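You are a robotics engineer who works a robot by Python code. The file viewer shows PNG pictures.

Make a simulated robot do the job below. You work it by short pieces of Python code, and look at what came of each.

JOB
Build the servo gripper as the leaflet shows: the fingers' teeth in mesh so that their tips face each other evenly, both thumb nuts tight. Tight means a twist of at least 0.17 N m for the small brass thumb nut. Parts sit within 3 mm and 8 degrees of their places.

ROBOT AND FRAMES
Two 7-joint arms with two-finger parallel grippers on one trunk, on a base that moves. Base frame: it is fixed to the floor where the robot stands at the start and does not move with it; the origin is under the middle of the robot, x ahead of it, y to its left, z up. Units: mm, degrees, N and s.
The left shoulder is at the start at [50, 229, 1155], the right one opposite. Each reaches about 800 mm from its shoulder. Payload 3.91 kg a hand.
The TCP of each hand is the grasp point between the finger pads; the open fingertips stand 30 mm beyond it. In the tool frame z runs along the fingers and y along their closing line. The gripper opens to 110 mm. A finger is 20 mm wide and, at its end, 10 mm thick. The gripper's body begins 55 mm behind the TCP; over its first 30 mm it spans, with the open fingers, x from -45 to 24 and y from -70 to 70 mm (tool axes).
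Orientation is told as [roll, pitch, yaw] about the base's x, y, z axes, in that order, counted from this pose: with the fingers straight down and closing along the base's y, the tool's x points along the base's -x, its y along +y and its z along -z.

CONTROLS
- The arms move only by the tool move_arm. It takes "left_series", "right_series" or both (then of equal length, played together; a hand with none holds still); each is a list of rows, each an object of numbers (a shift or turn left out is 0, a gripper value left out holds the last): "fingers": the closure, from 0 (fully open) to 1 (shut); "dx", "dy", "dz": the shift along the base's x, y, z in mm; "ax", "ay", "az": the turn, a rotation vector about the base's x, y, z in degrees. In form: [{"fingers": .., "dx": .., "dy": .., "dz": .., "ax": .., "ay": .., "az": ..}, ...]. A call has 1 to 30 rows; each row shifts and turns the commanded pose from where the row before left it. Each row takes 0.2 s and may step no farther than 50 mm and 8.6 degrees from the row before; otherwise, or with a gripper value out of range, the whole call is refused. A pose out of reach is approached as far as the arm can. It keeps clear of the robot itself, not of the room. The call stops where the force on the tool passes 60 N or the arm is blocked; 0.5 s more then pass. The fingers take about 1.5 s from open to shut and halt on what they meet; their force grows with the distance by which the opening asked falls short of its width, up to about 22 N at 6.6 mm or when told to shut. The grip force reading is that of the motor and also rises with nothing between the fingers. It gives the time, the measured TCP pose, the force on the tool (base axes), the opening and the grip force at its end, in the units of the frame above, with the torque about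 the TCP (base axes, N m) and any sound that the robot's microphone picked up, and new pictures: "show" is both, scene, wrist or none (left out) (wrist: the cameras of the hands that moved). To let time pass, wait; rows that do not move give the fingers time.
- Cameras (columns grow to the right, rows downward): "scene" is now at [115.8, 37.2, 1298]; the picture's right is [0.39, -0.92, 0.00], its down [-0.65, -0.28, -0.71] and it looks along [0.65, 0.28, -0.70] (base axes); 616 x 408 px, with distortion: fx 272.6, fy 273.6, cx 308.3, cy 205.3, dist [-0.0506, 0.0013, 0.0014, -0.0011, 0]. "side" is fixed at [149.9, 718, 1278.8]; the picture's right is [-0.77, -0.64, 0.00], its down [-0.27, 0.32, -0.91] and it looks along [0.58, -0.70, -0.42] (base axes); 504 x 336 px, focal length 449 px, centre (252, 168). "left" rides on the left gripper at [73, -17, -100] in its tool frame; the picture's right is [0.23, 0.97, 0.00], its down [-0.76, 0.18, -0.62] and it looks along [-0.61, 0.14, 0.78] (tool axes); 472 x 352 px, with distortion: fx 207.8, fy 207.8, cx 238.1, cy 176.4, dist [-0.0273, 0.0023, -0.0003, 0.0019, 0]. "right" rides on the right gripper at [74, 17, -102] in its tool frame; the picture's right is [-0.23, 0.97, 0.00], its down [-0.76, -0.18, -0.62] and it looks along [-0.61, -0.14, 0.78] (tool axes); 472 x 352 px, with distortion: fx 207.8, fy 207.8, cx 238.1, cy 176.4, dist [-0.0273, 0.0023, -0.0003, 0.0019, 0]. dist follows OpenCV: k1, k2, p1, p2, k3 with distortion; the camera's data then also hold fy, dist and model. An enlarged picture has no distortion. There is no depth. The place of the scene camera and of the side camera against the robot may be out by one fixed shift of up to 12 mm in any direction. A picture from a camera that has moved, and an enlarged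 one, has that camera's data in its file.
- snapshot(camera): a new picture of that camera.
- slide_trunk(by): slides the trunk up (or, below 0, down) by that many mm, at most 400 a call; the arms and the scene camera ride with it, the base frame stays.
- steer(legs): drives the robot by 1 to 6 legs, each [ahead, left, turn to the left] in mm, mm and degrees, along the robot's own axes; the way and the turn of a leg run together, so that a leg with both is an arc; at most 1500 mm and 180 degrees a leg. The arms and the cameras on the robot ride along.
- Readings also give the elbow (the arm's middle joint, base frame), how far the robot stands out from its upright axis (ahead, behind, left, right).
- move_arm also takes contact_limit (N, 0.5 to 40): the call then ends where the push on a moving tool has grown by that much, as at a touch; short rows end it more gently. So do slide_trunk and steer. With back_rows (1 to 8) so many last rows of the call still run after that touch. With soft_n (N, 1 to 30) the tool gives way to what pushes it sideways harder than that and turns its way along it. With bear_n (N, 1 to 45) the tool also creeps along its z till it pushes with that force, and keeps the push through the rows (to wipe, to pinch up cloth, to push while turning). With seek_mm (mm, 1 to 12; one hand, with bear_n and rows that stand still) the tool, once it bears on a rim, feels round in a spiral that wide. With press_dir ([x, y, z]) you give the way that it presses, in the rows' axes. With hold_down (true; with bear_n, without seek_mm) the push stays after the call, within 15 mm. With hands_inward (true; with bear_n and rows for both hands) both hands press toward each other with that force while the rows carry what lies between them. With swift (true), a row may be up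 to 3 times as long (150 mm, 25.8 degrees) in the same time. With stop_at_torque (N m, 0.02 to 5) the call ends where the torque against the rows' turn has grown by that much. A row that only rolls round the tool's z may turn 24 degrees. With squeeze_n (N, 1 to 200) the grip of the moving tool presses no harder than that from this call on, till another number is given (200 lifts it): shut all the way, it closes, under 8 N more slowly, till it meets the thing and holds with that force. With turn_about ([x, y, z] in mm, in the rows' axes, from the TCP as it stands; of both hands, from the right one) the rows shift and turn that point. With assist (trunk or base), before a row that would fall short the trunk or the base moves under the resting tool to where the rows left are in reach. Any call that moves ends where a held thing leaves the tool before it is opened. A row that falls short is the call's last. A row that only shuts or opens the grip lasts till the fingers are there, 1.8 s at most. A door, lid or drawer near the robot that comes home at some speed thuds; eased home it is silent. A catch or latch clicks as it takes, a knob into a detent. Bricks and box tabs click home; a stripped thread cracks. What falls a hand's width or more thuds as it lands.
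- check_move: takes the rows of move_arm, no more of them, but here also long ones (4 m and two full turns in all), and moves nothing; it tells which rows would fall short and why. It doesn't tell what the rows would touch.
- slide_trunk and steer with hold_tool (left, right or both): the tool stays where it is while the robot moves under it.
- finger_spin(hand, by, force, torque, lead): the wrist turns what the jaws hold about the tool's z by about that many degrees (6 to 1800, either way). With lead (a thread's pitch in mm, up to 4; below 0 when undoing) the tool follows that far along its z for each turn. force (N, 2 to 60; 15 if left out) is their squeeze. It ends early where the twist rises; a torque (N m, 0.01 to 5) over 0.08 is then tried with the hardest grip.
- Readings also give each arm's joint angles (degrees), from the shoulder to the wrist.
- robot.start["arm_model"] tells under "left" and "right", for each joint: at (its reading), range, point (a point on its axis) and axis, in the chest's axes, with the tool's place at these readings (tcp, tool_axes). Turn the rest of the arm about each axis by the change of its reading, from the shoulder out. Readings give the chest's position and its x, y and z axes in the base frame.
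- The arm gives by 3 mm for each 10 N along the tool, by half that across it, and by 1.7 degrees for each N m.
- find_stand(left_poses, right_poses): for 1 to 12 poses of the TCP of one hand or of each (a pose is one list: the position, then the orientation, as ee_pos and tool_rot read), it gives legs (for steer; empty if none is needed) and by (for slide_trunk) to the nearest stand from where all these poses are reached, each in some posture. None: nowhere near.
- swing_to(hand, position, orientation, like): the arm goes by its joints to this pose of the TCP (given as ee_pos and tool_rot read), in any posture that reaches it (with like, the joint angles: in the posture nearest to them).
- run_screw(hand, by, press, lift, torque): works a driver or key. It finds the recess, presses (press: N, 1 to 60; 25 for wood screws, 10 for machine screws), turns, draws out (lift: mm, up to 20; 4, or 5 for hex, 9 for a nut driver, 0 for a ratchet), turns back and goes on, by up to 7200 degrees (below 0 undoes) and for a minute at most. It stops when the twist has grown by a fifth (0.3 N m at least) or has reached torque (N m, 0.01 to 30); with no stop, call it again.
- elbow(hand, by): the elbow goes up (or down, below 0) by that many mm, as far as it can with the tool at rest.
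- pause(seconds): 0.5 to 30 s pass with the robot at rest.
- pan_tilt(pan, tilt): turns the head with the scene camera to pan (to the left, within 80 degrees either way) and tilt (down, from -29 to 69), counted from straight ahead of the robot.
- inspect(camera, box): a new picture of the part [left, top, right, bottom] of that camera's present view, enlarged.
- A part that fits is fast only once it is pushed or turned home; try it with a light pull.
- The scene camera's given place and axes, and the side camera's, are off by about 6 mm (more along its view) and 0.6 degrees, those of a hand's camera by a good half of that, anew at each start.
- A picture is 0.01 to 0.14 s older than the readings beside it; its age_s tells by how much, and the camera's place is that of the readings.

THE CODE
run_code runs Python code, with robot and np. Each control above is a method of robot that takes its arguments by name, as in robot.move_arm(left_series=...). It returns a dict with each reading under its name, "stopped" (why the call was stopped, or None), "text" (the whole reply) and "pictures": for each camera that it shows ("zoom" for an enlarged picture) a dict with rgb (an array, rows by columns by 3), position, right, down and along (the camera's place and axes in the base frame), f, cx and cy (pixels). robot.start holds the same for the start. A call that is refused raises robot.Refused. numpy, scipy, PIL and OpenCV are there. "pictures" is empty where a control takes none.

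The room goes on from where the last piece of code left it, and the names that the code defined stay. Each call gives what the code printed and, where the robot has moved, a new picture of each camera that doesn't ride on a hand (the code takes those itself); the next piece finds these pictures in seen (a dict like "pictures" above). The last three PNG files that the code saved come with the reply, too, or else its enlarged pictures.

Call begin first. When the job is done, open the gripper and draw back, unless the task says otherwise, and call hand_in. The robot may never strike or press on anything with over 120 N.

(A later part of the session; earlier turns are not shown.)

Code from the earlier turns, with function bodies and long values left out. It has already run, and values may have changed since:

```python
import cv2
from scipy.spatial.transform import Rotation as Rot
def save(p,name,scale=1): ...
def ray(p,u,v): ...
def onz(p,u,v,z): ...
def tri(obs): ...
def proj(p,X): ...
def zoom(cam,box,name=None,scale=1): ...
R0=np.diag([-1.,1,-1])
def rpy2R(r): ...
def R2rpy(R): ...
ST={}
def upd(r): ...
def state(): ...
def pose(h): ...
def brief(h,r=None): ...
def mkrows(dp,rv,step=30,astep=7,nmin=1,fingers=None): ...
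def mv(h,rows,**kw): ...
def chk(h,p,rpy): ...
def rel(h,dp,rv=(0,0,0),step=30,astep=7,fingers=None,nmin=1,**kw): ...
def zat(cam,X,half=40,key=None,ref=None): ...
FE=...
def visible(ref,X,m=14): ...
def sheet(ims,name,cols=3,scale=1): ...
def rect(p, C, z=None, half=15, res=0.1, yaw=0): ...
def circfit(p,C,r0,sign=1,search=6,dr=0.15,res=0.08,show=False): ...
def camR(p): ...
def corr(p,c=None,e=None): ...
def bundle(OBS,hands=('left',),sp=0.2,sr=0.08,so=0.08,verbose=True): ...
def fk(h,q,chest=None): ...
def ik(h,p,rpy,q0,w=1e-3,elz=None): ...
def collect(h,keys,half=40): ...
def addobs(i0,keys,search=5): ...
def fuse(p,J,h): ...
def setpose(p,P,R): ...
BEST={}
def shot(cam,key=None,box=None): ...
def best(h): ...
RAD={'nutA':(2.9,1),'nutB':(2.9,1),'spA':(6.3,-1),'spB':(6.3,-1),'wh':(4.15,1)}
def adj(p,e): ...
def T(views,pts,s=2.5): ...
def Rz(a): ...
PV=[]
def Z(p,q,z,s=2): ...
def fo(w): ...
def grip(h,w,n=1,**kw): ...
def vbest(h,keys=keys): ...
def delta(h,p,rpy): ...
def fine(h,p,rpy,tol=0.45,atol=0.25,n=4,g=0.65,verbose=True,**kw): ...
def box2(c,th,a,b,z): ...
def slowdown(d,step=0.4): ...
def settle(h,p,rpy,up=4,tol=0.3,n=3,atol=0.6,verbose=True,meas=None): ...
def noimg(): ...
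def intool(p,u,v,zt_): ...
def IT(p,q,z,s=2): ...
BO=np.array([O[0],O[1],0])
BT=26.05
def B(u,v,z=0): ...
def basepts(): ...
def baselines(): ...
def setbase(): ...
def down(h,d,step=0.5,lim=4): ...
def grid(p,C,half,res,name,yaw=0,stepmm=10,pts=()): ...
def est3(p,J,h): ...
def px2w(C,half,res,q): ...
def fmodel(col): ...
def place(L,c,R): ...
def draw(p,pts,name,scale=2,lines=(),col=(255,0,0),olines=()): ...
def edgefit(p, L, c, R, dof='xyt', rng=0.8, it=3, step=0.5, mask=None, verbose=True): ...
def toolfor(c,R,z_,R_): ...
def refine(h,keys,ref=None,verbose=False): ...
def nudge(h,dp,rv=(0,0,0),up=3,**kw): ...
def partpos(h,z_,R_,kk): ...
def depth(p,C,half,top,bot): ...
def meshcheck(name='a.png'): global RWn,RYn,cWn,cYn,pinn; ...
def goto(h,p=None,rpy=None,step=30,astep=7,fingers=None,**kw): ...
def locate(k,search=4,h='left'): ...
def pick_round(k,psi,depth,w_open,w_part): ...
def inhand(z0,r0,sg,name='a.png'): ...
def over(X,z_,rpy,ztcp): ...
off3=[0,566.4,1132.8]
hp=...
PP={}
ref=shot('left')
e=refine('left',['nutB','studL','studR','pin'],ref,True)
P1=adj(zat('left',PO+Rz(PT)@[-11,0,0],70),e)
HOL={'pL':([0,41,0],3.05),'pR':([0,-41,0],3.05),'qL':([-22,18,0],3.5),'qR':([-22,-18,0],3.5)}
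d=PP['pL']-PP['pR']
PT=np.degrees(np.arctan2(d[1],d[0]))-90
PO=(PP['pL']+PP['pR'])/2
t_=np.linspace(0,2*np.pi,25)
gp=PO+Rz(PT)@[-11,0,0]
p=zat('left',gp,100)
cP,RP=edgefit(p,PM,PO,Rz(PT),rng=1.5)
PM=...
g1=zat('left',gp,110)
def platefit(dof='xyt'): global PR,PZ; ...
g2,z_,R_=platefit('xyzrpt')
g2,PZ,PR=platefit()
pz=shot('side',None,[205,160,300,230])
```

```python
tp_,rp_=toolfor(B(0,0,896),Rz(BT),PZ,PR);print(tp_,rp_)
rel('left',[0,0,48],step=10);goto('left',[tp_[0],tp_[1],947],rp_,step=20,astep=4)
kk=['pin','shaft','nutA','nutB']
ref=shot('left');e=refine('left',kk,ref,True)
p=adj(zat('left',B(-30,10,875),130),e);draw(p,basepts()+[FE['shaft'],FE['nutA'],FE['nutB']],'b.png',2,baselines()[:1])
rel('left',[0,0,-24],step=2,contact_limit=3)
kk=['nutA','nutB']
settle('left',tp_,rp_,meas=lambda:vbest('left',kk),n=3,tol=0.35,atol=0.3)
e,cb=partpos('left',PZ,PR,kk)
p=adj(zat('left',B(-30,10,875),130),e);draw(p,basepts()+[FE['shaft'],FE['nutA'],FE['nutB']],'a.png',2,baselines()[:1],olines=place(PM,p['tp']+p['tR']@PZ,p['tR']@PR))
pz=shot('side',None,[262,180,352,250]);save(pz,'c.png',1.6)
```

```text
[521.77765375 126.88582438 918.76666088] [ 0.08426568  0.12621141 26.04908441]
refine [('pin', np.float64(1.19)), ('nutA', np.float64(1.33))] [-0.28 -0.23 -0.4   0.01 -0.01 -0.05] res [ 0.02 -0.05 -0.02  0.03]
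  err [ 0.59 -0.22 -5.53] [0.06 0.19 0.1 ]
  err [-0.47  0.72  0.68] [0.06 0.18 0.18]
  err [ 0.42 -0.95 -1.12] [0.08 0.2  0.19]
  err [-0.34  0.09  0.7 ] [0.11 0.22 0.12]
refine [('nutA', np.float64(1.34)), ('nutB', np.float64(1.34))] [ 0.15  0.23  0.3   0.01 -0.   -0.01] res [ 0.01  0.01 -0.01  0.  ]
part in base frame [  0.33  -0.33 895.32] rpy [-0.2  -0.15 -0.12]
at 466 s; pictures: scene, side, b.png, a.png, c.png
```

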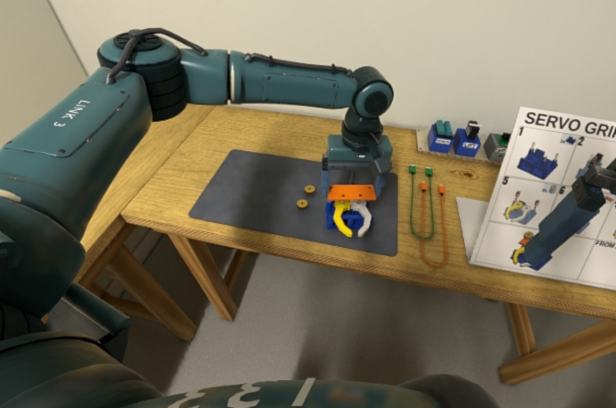

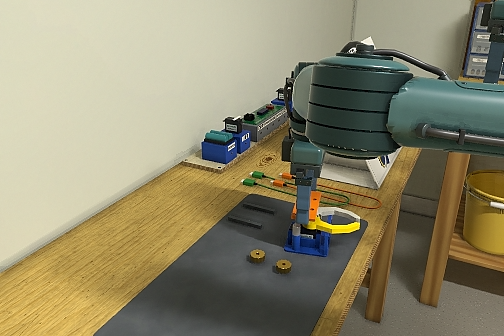

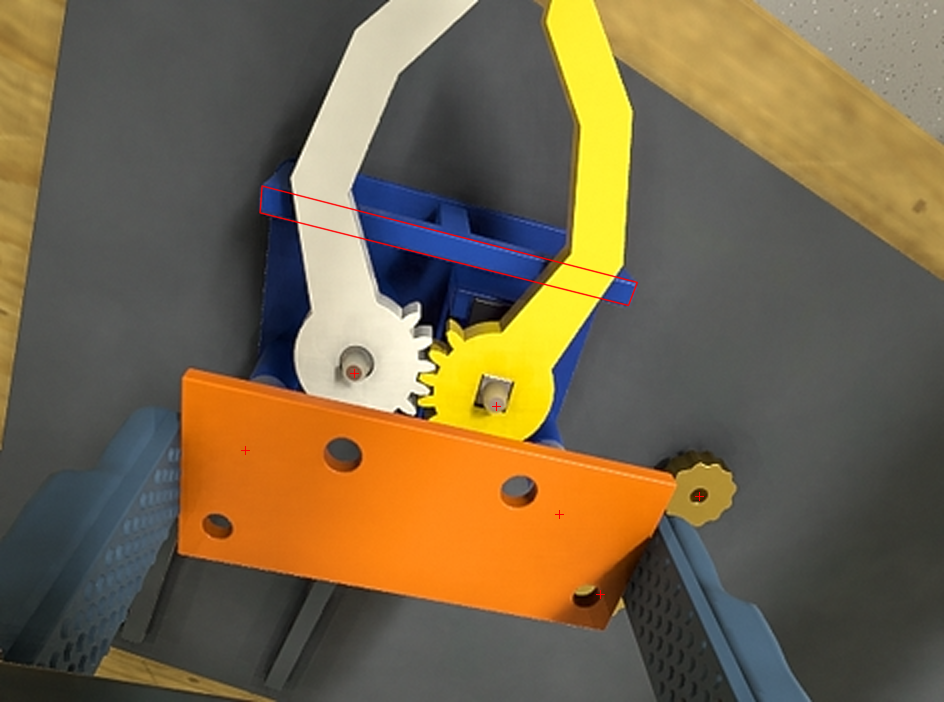

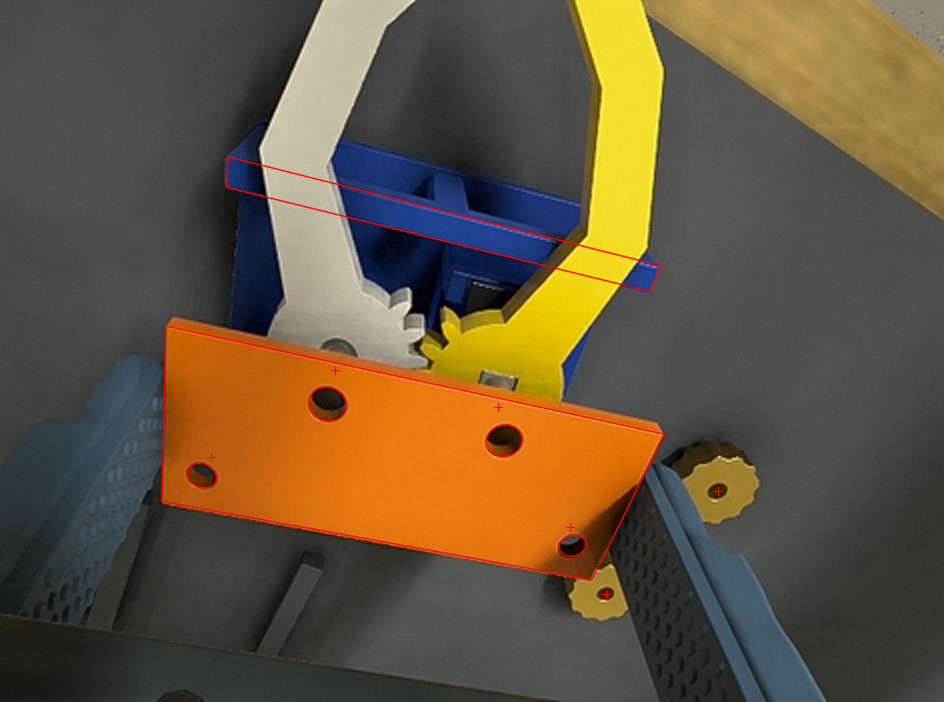

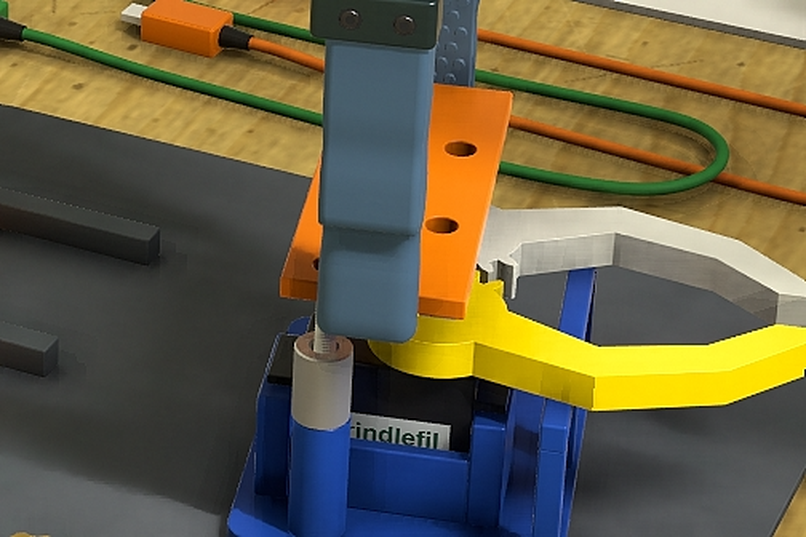

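```python
mv('left',mkrows(Rz(BT)@[-0.15,0.15,-0.3],np.zeros(3),0.2))
r=down('left',8.5,0.3,3)
e,cb=partpos('left',PZ,PR,kk)
if not r['stopped']: r=down('left',11.5,0.3,3)
state();print(ST['left_mean force'],ST['left_ft_torque'])
e,cb=partpos('left',PZ,PR,kk)
p=adj(zat('left',B(-15,0,878),110),e);draw(p,basepts()+[FE['shaft']],'a.png',2,olines=place(PM,p['tp']+p['tR']@PZ,p['tR']@PR))
pz=shot('side',None,[262,180,352,250]);save(pz,'c.png',1.6)
```

```text
z [521.4, 125.8, 910.6] F [-0.4, -0.1, -1.4] None []
refine [('nutA', np.float64(1.34)), ('nutB', np.float64(1.33))] [-0.1   0.01 -0.12 -0.   -0.    0.01] res [-0.02 -0.01  0.02  0.  ]
part in base frame [ -0.51  -0.51 887.53] rpy [-0.16 -0.12 -0.12]
  z [521.3, 126.4, 901.3] F [-0.1, 0.2, 0.9] stopped in row 30 (left hand): the force on the tool changed by as much as was asked; the commanded pose now lies on the row's line, as far along as the tool got []
[-0.19, 0.05, 0.38] [0.01, 0.01, -0.02]
refine [('nutA', np.float64(1.34)), ('nutB', np.float64(1.35))] [ 0.17  0.31  0.25  0.01  0.   -0.01] res [ 0.01  0.03 -0.01 -0.01]
part in base frame [ -0.64  -0.45 880.09] rpy [-0.06 -0.18 -0.13]
at 479 s; pictures: scene, side, a.png, c.png
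```

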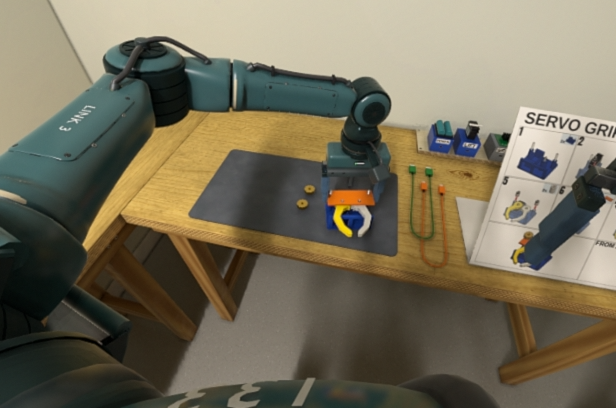

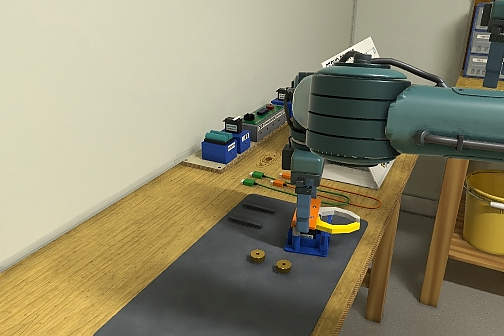

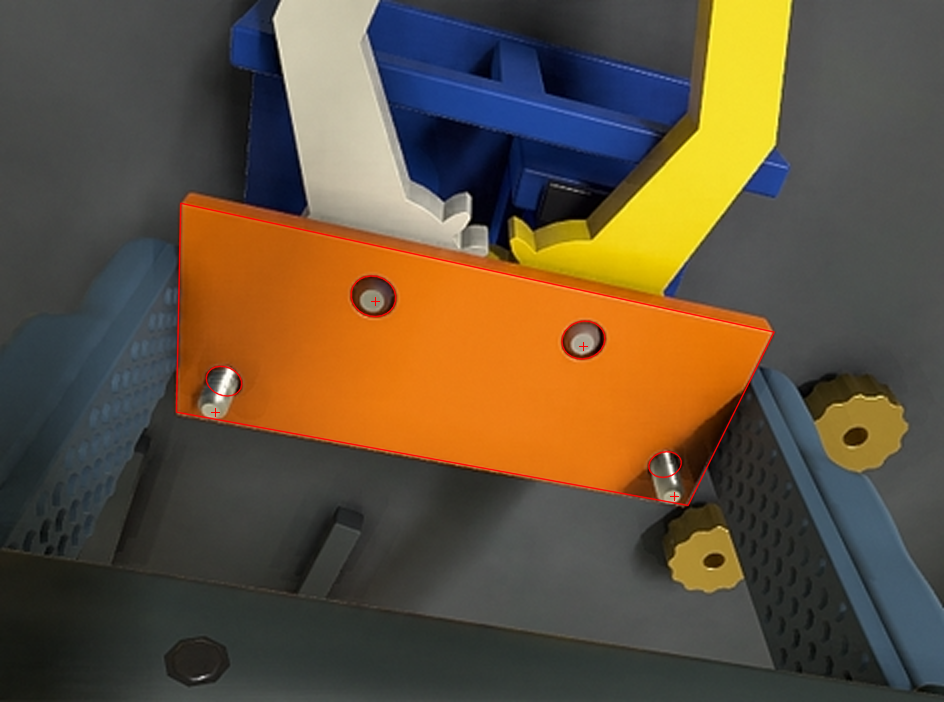

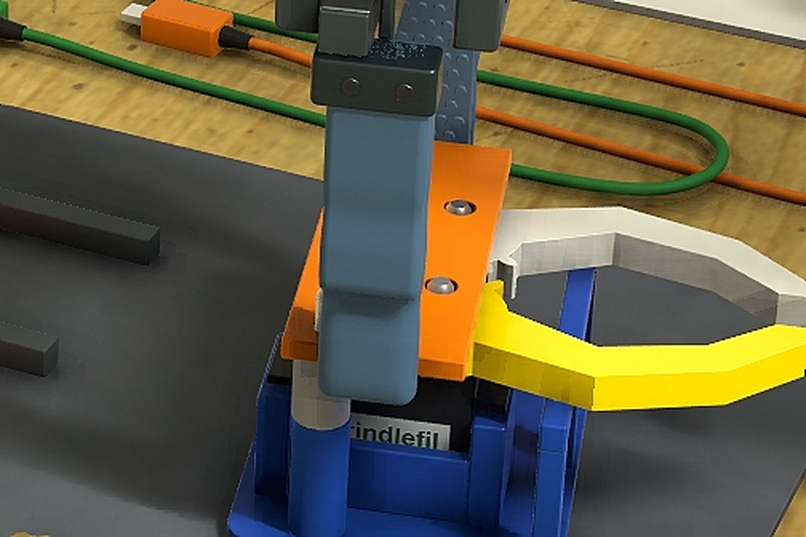

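```python
for i in range(4):
    mv('left',[dict(dz=-0.35)]*2+[{}]*3);print(ST['left_ee_pos'],ST.get('left_mean force'),ST['left_ft_torque'])
    if ST['left_mean force'][2]>3.5: break
e,cb=partpos('left',PZ,PR,kk)
mv('left',[dict(dz=0.35)]*2+[{}]*2)
grip('left',108);mv('left',[{}]*2);brief('left')
rel('left',[0,0,24],step=2,contact_limit=3);rel('left',[0,0,22],step=10,fingers=0)
goto('left',[525,165,950],[0,0,BT-10])
ref=shot('left');e=refine('left',['nutA','nutB'],ref,True)
p=adj(zat('left',B(-15,0,878),90),e);cP,RP=edgefit(p,PM,B(0,0,879.5),Rz(BT),rng=1.2)
for k in ['studL','studR']:
    z=adj(zat('left',FE[k],40),e);X,r,sc,im=circfit(z,FE[k],*RAD[k],search=2,dr=0.05,res=0.05);print(k,(Rz(-BT)@(X-BO)).round(2),round(sc,2))
draw(p,basepts()+[FE['shaft']],'a.png',2,baselines()[:1],olines=place(PM,cP,RP))
pz=shot('side',None,[262,190,352,260]);save(pz,'c.png',1.8)
```

```text
[521.3, 126.4, 901.1] [0.29, -0.13, 2.32] [0.1, 0.03, -0.01]
[521.3, 126.4, 901.1] [0.15, -0.34, 2.15] [0.11, -0.01, -0.04]
[521.3, 126.4, 901.0] [-0.17, -0.29, 4.18] [0.17, 0.04, -0.01]
refine [('nutA', np.float64(1.34)), ('nutB', np.float64(1.35))] [-0.06  0.23  0.49  0.01  0.   -0.01] res [ 0.03  0.   -0.03  0.01]
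part in base frame [ -0.43  -0.14 879.59] rpy [ 0.1  -0.27 -0.13]
left pos [521.1, 126.4, 901.1] rot [0.2, -0.2, 26.0] F [0.9, 0.1, 0.7] T [0.0, -0.03, 0.01] w 108.0 gf 0.0 J [90.8, 27.3, -102.3, 82.3, 92.2, -78.5, 80.6] stop None
refine [('nutA', np.float64(1.25)), ('nutB', np.float64(1.33))] [-0.28  0.19 -0.22  0.    0.02 -0.01] res [ 0.02  0.04 -0.01 -0.05]
edgefit xyt [ 0.06 -0.05 -0.05] n 501 / 644 med 0.152
studL [  0.33  40.79 888.6 ] 0.97
studR [ -0.04 -41.4  888.6 ] 0.82
at 490 s; pictures: scene, side, a.png, c.png
```

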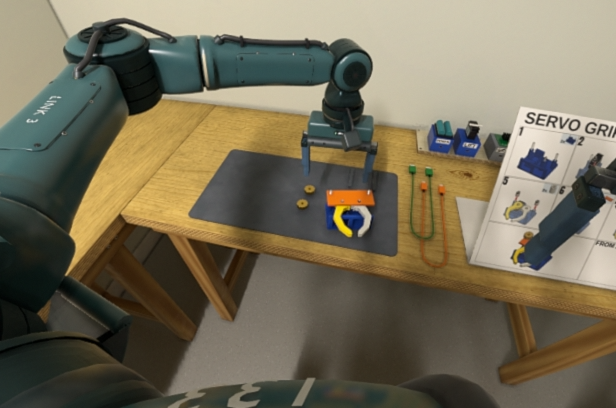

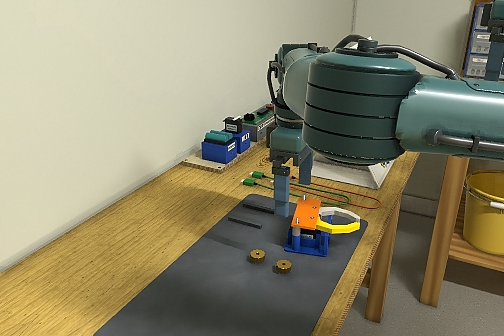

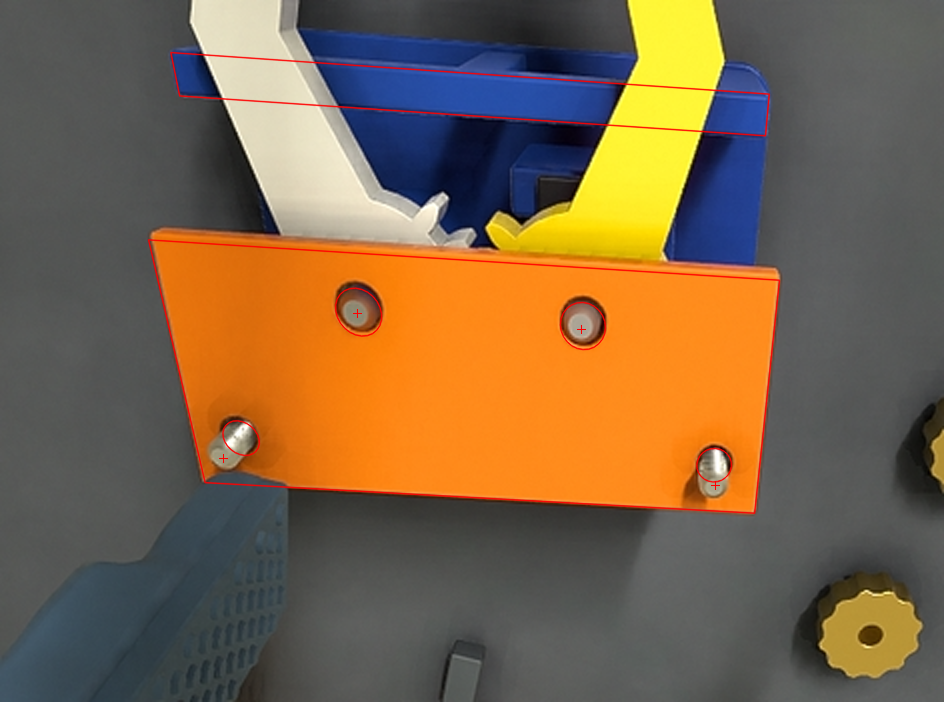

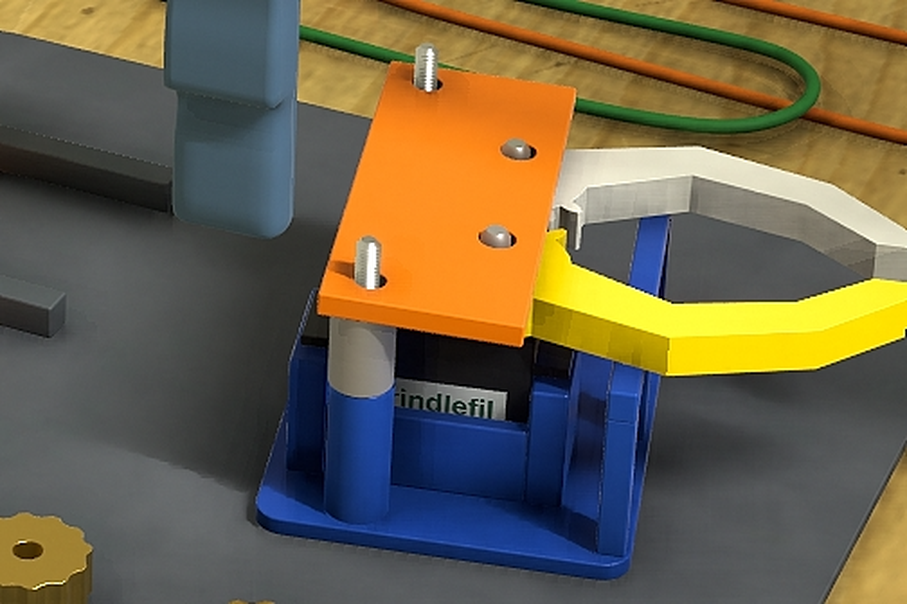

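```python
z0=pick_round('nutA',-108,10,36,23.5)
NZ=inhand(z0,2.9,1)
```

```text
locate nutA [496.5  228.05 837.01] [ 0.4  -0.04  0.  ] 0.48
Traceback (most recent call last):
  File "code65", line 2, in <module>
    z0=pick_round('nutA',-108,10,36,23.5)
  File "code53", line 13, in pick_round
    if sc<1.0 or np.linalg.norm(X2-X)>1.5: Image.fromarray(im).save('a.png');raise Exception('not where expected')
                                                                             ^^^^^^^^^^^^^^^^^^^^^^^^^^^^^^^^^^^^^
Exception: not where expected
at 497 s; pictures: scene, side, a.png
```

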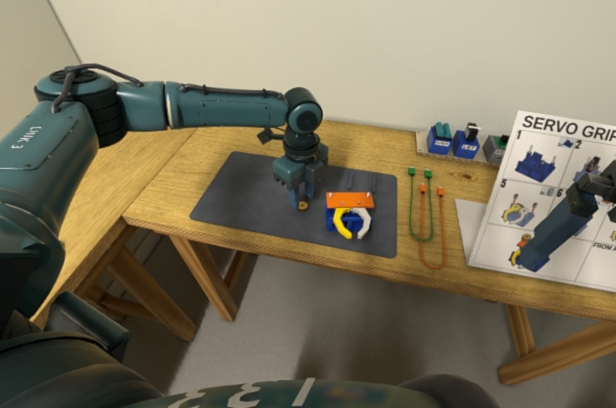

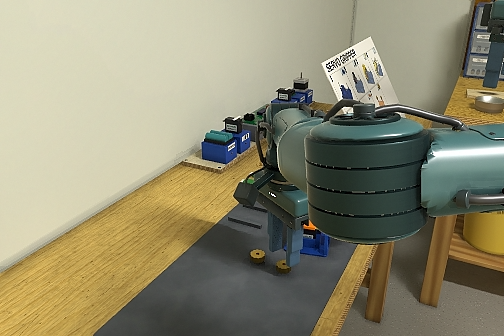

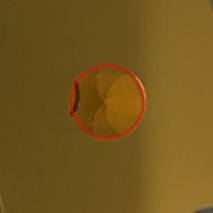

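```python
def pick2(X,psi,depth,w_open,w_part):
    tz=X[2]-depth+30
    d=delta('left',[X[0],X[1],tz+3],None)[0];rel('left',d,step=2,contact_limit=4)
    settle('left',[X[0],X[1],tz],[0,0,psi],n=3,tol=0.45);brief('left')
    mv('left',[dict(fingers=fo(w)) for w in np.linspace(w_open-3,w_part-2,6)]+[dict(fingers=1.0)]+[{}]*3);brief('left')
    shot('left');P,R=BEST['left'];z0=(R.T@(X-P));print('in tool',z0.round(2))
    rel('left',[0,0,8],step=2);rel('left',[0,0,32],step=10);state();brief('left')
    return z0
z0=pick2(FE['nutA'],-108,10,36,23.5)
NZ=inhand(z0,2.9,0)
```

```text
err [ 0.48  1.33 -4.49] [0.04 0.02 0.11]
  err [-1.43  0.17  0.1 ] [0.01 0.02 0.13]
  err [-0.18 -0.4   0.59] [-0.01  0.08  0.14]
  err [ 0.29 -0.6   0.52] [-0.03  0.07  0.12]
left pos [496.1, 228.9, 856.2] rot [0.1, 0.0, -108.2] F [-0.2, -0.9, 0.1] T [-0.02, 0.01, 0.0] w 35.7 gf 0.0 J [83.3, 43.7, -100.5, 90.2, 84.9, -74.9, -60.5] stop None
left pos [496.1, 229.0, 856.2] rot [0.1, 0.0, -108.2] F [0.5, 0.3, 1.0] T [0.0, 0.01, 0.03] w 23.0 gf 20.9 J [83.3, 43.7, -100.5, 90.2, 84.9, -74.9, -60.5] stop None
in tool [-0.53  0.45 19.47]
left pos [495.0, 228.7, 896.5] rot [0.2, 0.0, -108.2] F [0.1, -0.4, -0.1] T [0.03, 0.0, 0.01] w 23.0 gf 21.0 J [86.8, 45.0, -98.2, 92.6, 87.2, -79.6, -60.2] stop None
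in hand [-0.42  0.12 19.47] r 3.04 0.65
at 517 s; pictures: scene, side, a.png
```

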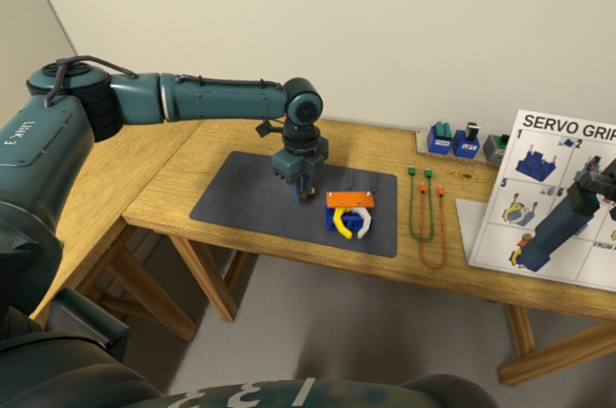

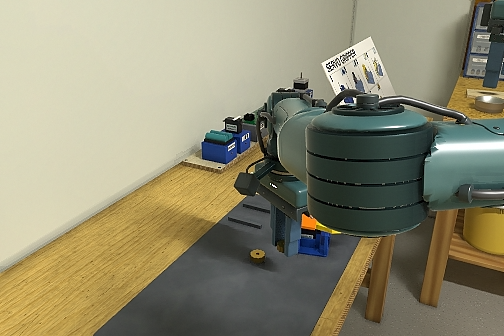

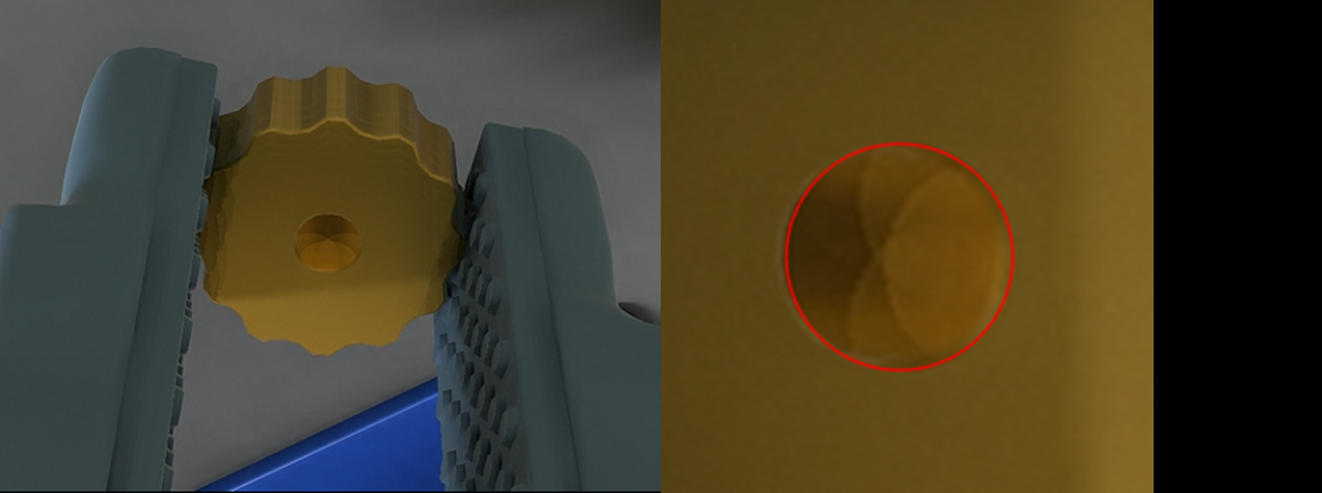

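```python
NZ=np.array([-0.45,0.15,19.47])
rp_=[0,0,-108];tp_=over(FE['studL'],NZ,rp_,925.5)
rel('left',[0,0,60],step=15);goto('left',[tp_[0],tp_[1],958],rp_)
kk=['nutB']
ref=shot('left');e=refine('left',kk,ref,True)
z=adj(zat('left',FE['studL'],40),e);X,r,sc,im=circfit(z,FE['studL'],*RAD['studL'],search=1.5,dr=0.05,res=0.04);print('studL',(Rz(-BT)@(X-BO)).round(2),round(sc,2))
sheet([z['rgb'],cv2.resize(im,(352,352))],'b.png',2)
SLm=X if sc>0.75 else B(0.15,40.85,888.6)
tp_=over(SLm,NZ,rp_,925.5)
rel('left',[0,0,-28],step=2,contact_limit=3)
settle('left',tp_,rp_,meas=lambda:vbest('left',kk),n=3,tol=0.35)
e,cb=partpos('left',NZ,np.eye(3),kk)
p=adj(zat('left',FE['studL'],70),e);draw(p,[SLm,p['tp']+p['tR']@NZ],'a.png',1.6)
pz=shot('side',None,[265,180,349,236]);save(pz,'c.png',1.5)
```

```text
refine [('nutB', np.float64(1.34))] [-0.26  0.3  -0.05  0.01  0.01  0.01] res [-0.01 -0.01]
studL [ -0.13  40.47 888.6 ] 0.51
  err [-0.54 -1.43 -5.63] [-0.03 -0.07 -0.33]
  err [0.02 0.38 0.7 ] [-0.07 -0.04 -0.36]
  err [ 0.15 -0.11  0.78] [-0.07 -0.03 -0.36]
  err [ 0.25 -0.25 -0.84] [-0.05 -0.04 -0.33]
refine [('nutB', np.float64(1.33))] [ 0.1   0.22 -0.01  0.   -0.    0.  ] res [ 0.   -0.01]
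part in base frame [  0.03  41.21 906.87] rpy [-179.95   -0.03   46.28]
at 535 s; pictures: scene, side, b.png, a.png, c.png
```

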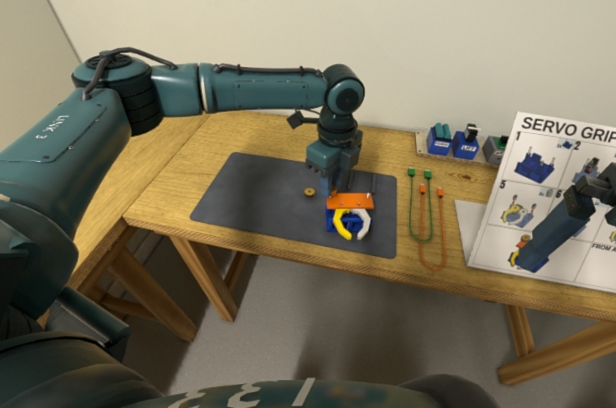

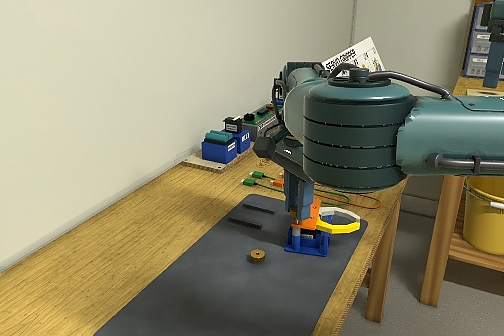

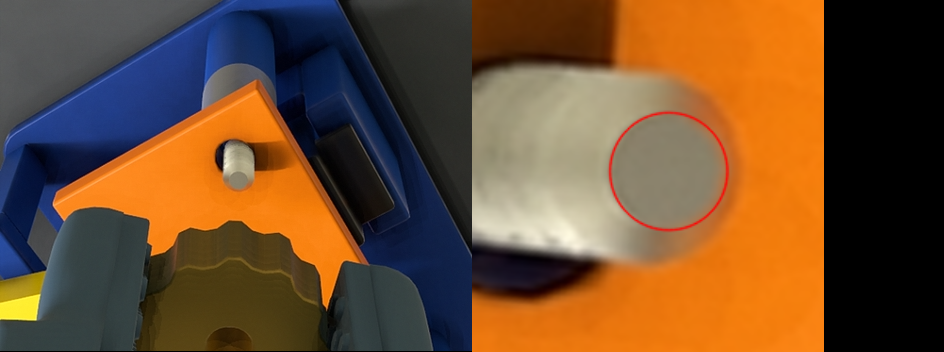

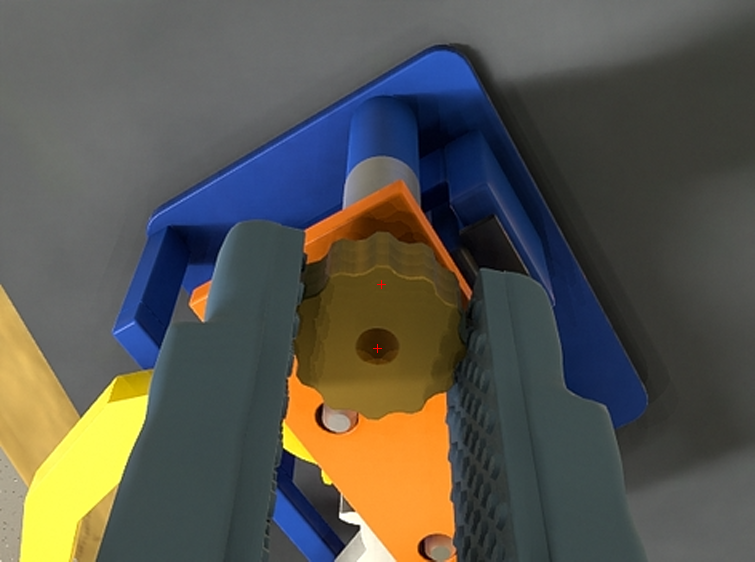

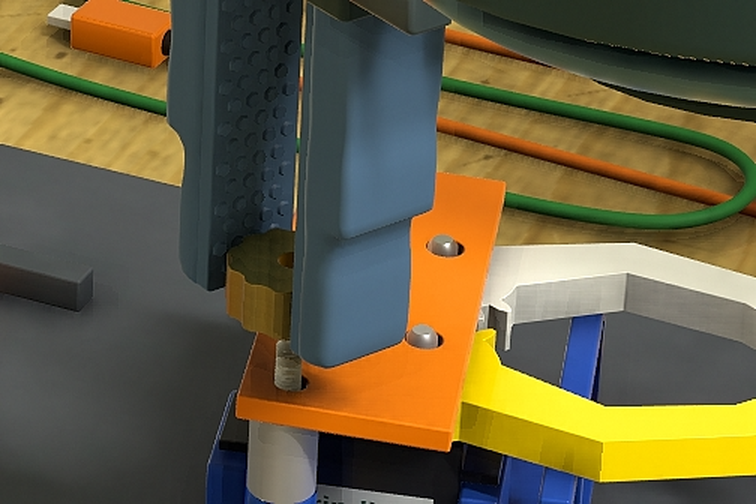

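```python
mv('left',mkrows(Rz(BT)@[-0.1,-0.45,-0.5],np.zeros(3),0.2))
r=down('left',14,0.3,2.5);state();print(ST['left_mean force'],ST['left_ft_torque'])
e,cb=partpos('left',NZ,np.eye(3),kk)
p=adj(zat('left',FE['studL'],50),e);draw(p,[SLm,p['tp']+p['tR']@NZ],'a.png',1.6)
pz=shot('side',None,[265,190,349,246]);save(pz,'c.png',1.8)
```

```text
z [513.7, 168.2, 917.4] F [-0.2, 0.9, -1.5] None []
  z [513.6, 168.3, 917.2] F [1.2, -0.1, 0.2] stopped in row 5 (left hand): the force on the tool changed by as much as was asked; the commanded pose now lies on the row's line, as far along as the tool got []
[0.49, 0.03, 0.09] [-0.01, 0.01, 0.01]
refine [('nutB', np.float64(1.33))] [ 0.09  0.32 -0.01  0.01 -0.    0.  ] res [ 0.   -0.01]
part in base frame [ -0.16  40.77 896.7 ] rpy [-180.     -0.02   46.28]
at 544 s; pictures: scene, side, a.png, c.png
```

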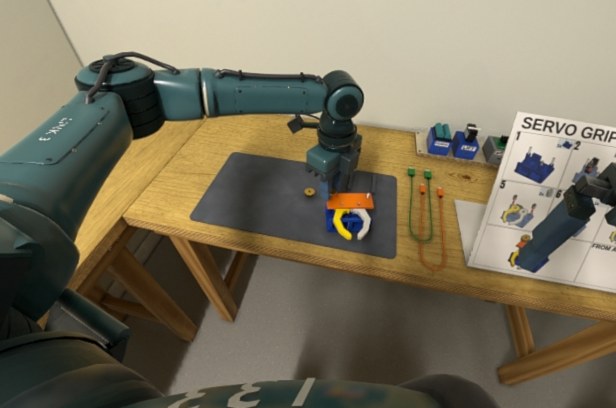

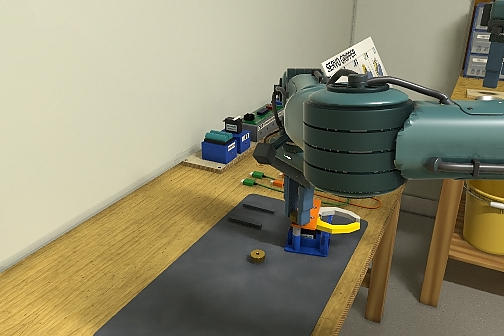

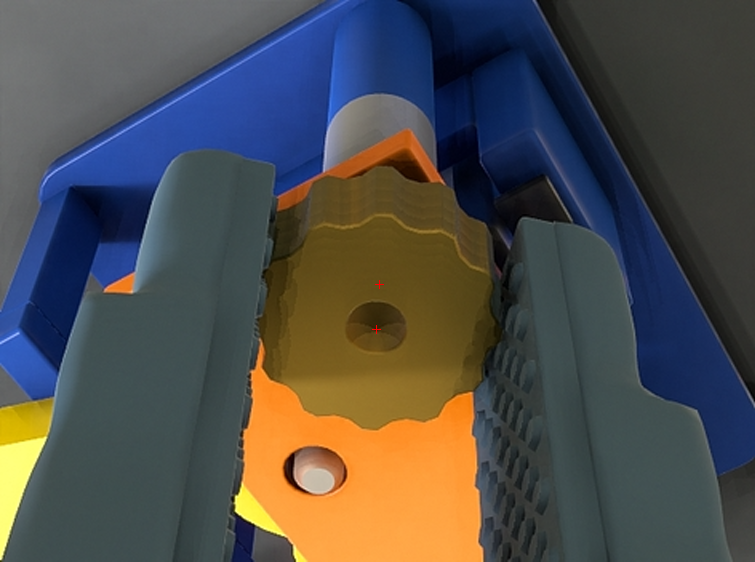

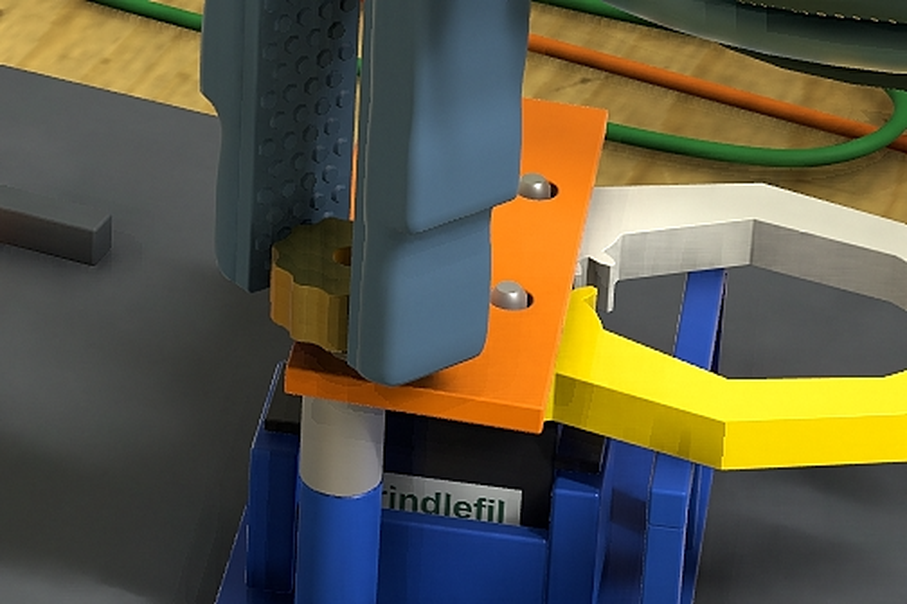

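```python
mv('left',[dict(dz=-0.3)]*2+[{}]*3);print(ST['left_mean force']);brief('left')
print(robot.finger_spin.__doc__)
n0=zat('left',FE['studL']+[0,0,8],40)
r=upd(robot.finger_spin(hand='left',by=40,force=15,lead=0.8));print(r['text'][:600]);print(r['text'].split('head pan')[1]);brief('left')
state();n1=zat('left',FE['studL']+[0,0,8],40)
sheet([rect(n,B(0,40.7,896.7),half=18,res=0.08) for n in (n0,n1)],'a.png',2)
```

```text
[-0.19, -0.18, -0.01]
left pos [513.6, 168.2, 917.2] rot [0.0, 0.0, -107.7] F [-0.5, -0.6, -0.2] T [-0.06, -0.01, -0.01] w 23.0 gf 21.0 J [86.5, 35.1, -94.8, 86.9, 87.5, -83.1, -55.7] stop None
None
clock: 549.5
left_ee_pos: [512.9, 168.5, 915.8]
left_tool_rot: [0.0, 0.0, -147.7]
left_contact_force: [-0.3, 0.2, 0.9]
left_mean force: [-0.02, 0.16, 0.22]
left_ft_torque: [0.01, 0.0, 0.01]
left_grip_width: 37.5
left_grip_force: 0.1
left_joint angles: [79.5, 35.1, -85.0, 86.9, 81.6, -88.5, -96.2]
left_elbow: [310.5, 393.4, 1115.5]
right_ee_pos: [319.9, -150.8, 1120.3]
right_tool_rot: [0.0, 0.0, -0.2]
right_contact_force: [0.3, 0.7, -0.2]
right_mean force: [-0.04, -0.12, -0.05]
right_ft_torque: [0.01, 0.0, -0.02]
right_grip_width: 109.9
right_grip_force: 0.0
right_joint angles: [107.6, 45.9, -7
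, tilt: [25.1, 47.9]
fingers rolled: 40.0
strokes: 1
left pos [512.9, 168.5, 915.8] rot [0.0, 0.0, -147.7] F [-0.3, 0.2, 0.9] T [0.01, 0.0, 0.01] w 37.5 gf 0.1 J [79.5, 35.1, -85.0, 86.9, 81.6, -88.5, -96.2] stop None
at 550 s; pictures: scene, side, a.png
```

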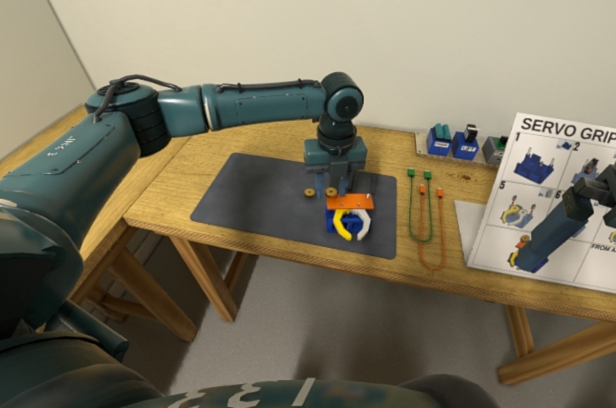

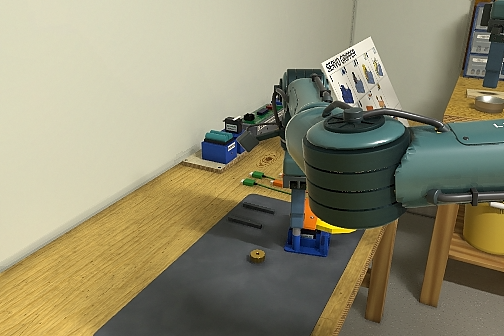

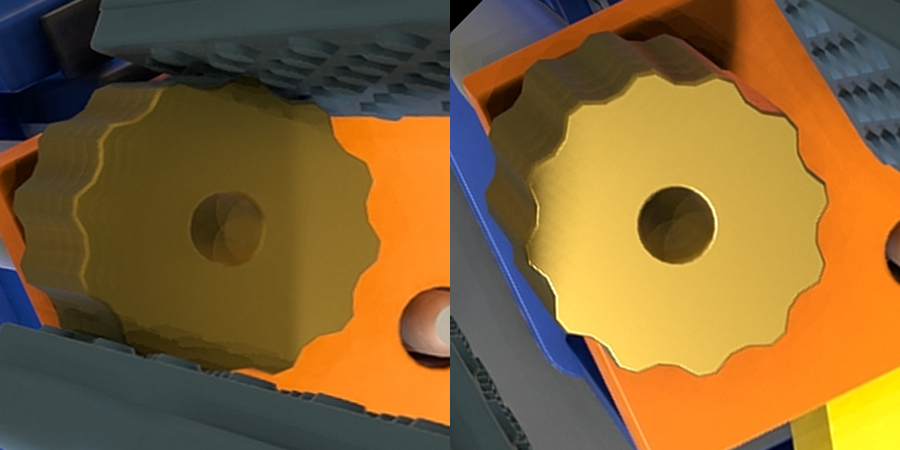

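```python
def extra(r):
    t=r['text'];print('stopped:',r['stopped'],'|',t.split('head pan')[1].split('\n',1)[-1].replace('\n','; '),'|',t.split('clock')[0])
s0=shot('side',None,[270,200,354,256])
r=upd(robot.finger_spin(hand='left',by=540,force=15,lead=0.8));extra(r);brief('left')
state();n2=zat('left',FE['studL']+[0,0,8],40)
s1=shot('side',None,[270,200,354,256])
sheet([s0['rgb'],s1['rgb']],'b.png',2,1.4)
p=zat('left',B(-10,20,879),110);draw(p,basepts(),'a.png',2,baselines()[:1],olines=place(PM,cP,RP))
```

```text
stopped: None | fingers rolled: 540.0; strokes: 4 | 
left pos [513.5, 167.8, 915.8] rot [0.4, -0.3, -148.0] F [-0.4, -0.2, 0.5] T [-0.02, 0.01, 0.04] w 37.5 gf 0.1 J [65.7, 32.1, -64.4, 86.8, 68.9, -99.8, -99.7] stop None
at 586 s; pictures: scene, side, b.png, a.png
```

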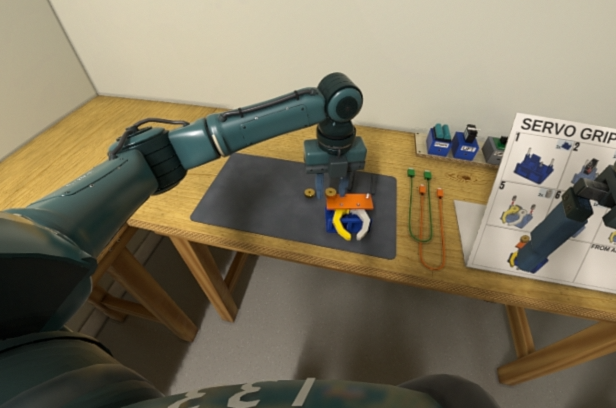

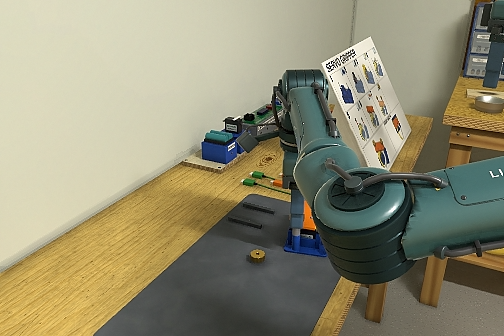

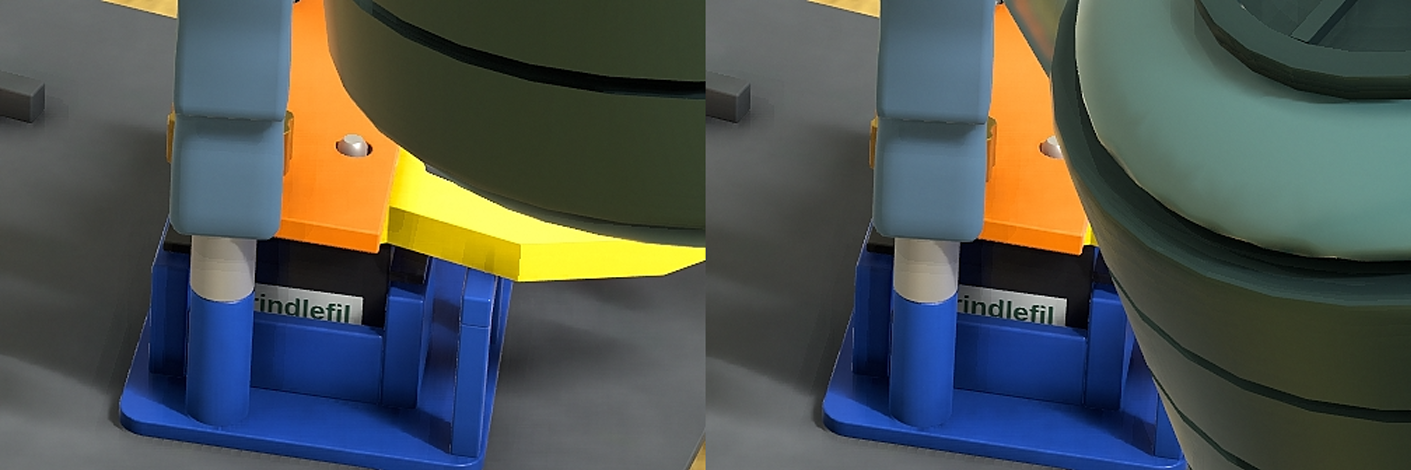

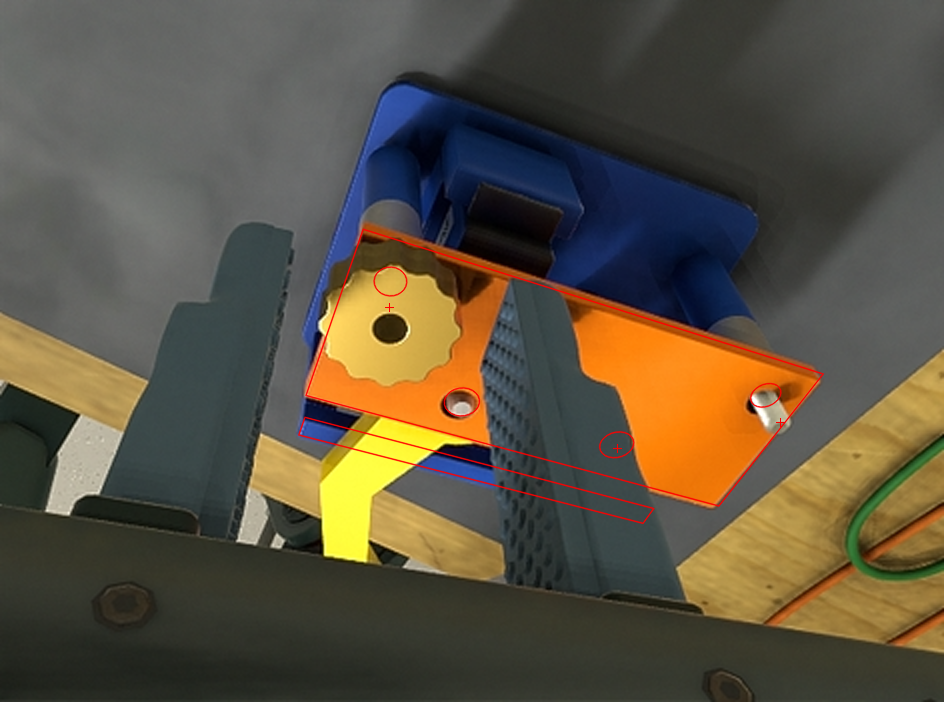

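```python
print(ST['left_elbow'])
rel('left',[0,0,20],step=3,contact_limit=3);rel('left',[0,0,20],step=10)
r=upd(robot.elbow(hand='left',by=140));print(ST['left_elbow'],r['stopped'])
goto('left',[528,150,955],[0,0,BT-20],fingers=0)
BM=[np.array([[-53.9,45.8,864.3],[-48.3,45.8,864.3]]),np.array([[-53.9,-45.8,864.3],[-48.3,-45.8,864.3]]),np.array([[-48.3,20,864.3],[-48.3,-20,864.3]]),np.array([[-53.9,20,864.3],[-53.9,-20,864.3]])]
def rebase(kk,view,name='a.png'):
    global BO,BT,cP,RP
    ref=shot('left');e=refine('left',kk,ref,True) if kk else np.zeros(6)
    obs=[];ims=[]
    for k,x in view.items():
        X0=B(*x)
        if not visible(ref,X0): continue
        z=adj(zat('left',X0,40,ref=ref),e);X,r,sc,im=circfit(z,X0,*RAD[k],search=2,dr=0.05,res=0.05);print(k,(Rz(-BT)@(X-BO)).round(2),round(sc,2));ims.append(cv2.resize(im,(200,200)))
        obs.append((np.array(x),X))
    sheet(ims,'b.png',4)
    return ref,e,obs
ref,e,obs=rebase(['nutB'],{'studR':(0,-41,888.6),'pin':(-22.05,-18,880.6),'shaft':(-22,17.8,880.6),'nutA':(0,41,895.5)})
p=adj(zat('left',B(-15,0,878),90),e);cP,RP=edgefit(p,PM[:1]+PM[2:],B(-0.5,0,879),Rz(BT),rng=1.8);print(Rz(-BT)@(cP-BO),Rot.from_matrix(Rz(-BT)@RP).as_euler('xyz',degrees=True))
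draw(p,basepts(),'a.png',2,baselines()[:1],olines=place(PM,cP,RP))
pz=shot('side',None,[270,200,354,256]);save(pz,'c.png',1.8)
```

```text
[301.4, 378.6, 1058.5]
[311.9, 385.2, 1212.9] None
refine [('nutB', np.float64(1.33))] [ 0.21 -0.01  0.08  0.   -0.01 -0.  ] res [-0.    0.01]
studR [ -0.12 -41.12 888.6 ] 0.9
pin [-21.98 -17.84 880.6 ] 0.97
shaft [-21.94  18.06 880.6 ] 0.85
nutA [  0.31  41.03 895.5 ] 1.29
edgefit xyt [-0.51  0.03 -1.29] n 368 / 620 med 0.181
[ -1.01223024   0.02514319 879.        ] [ 0.          0.         -1.29321988]
at 595 s; pictures: scene, side, b.png, a.png, c.png
```

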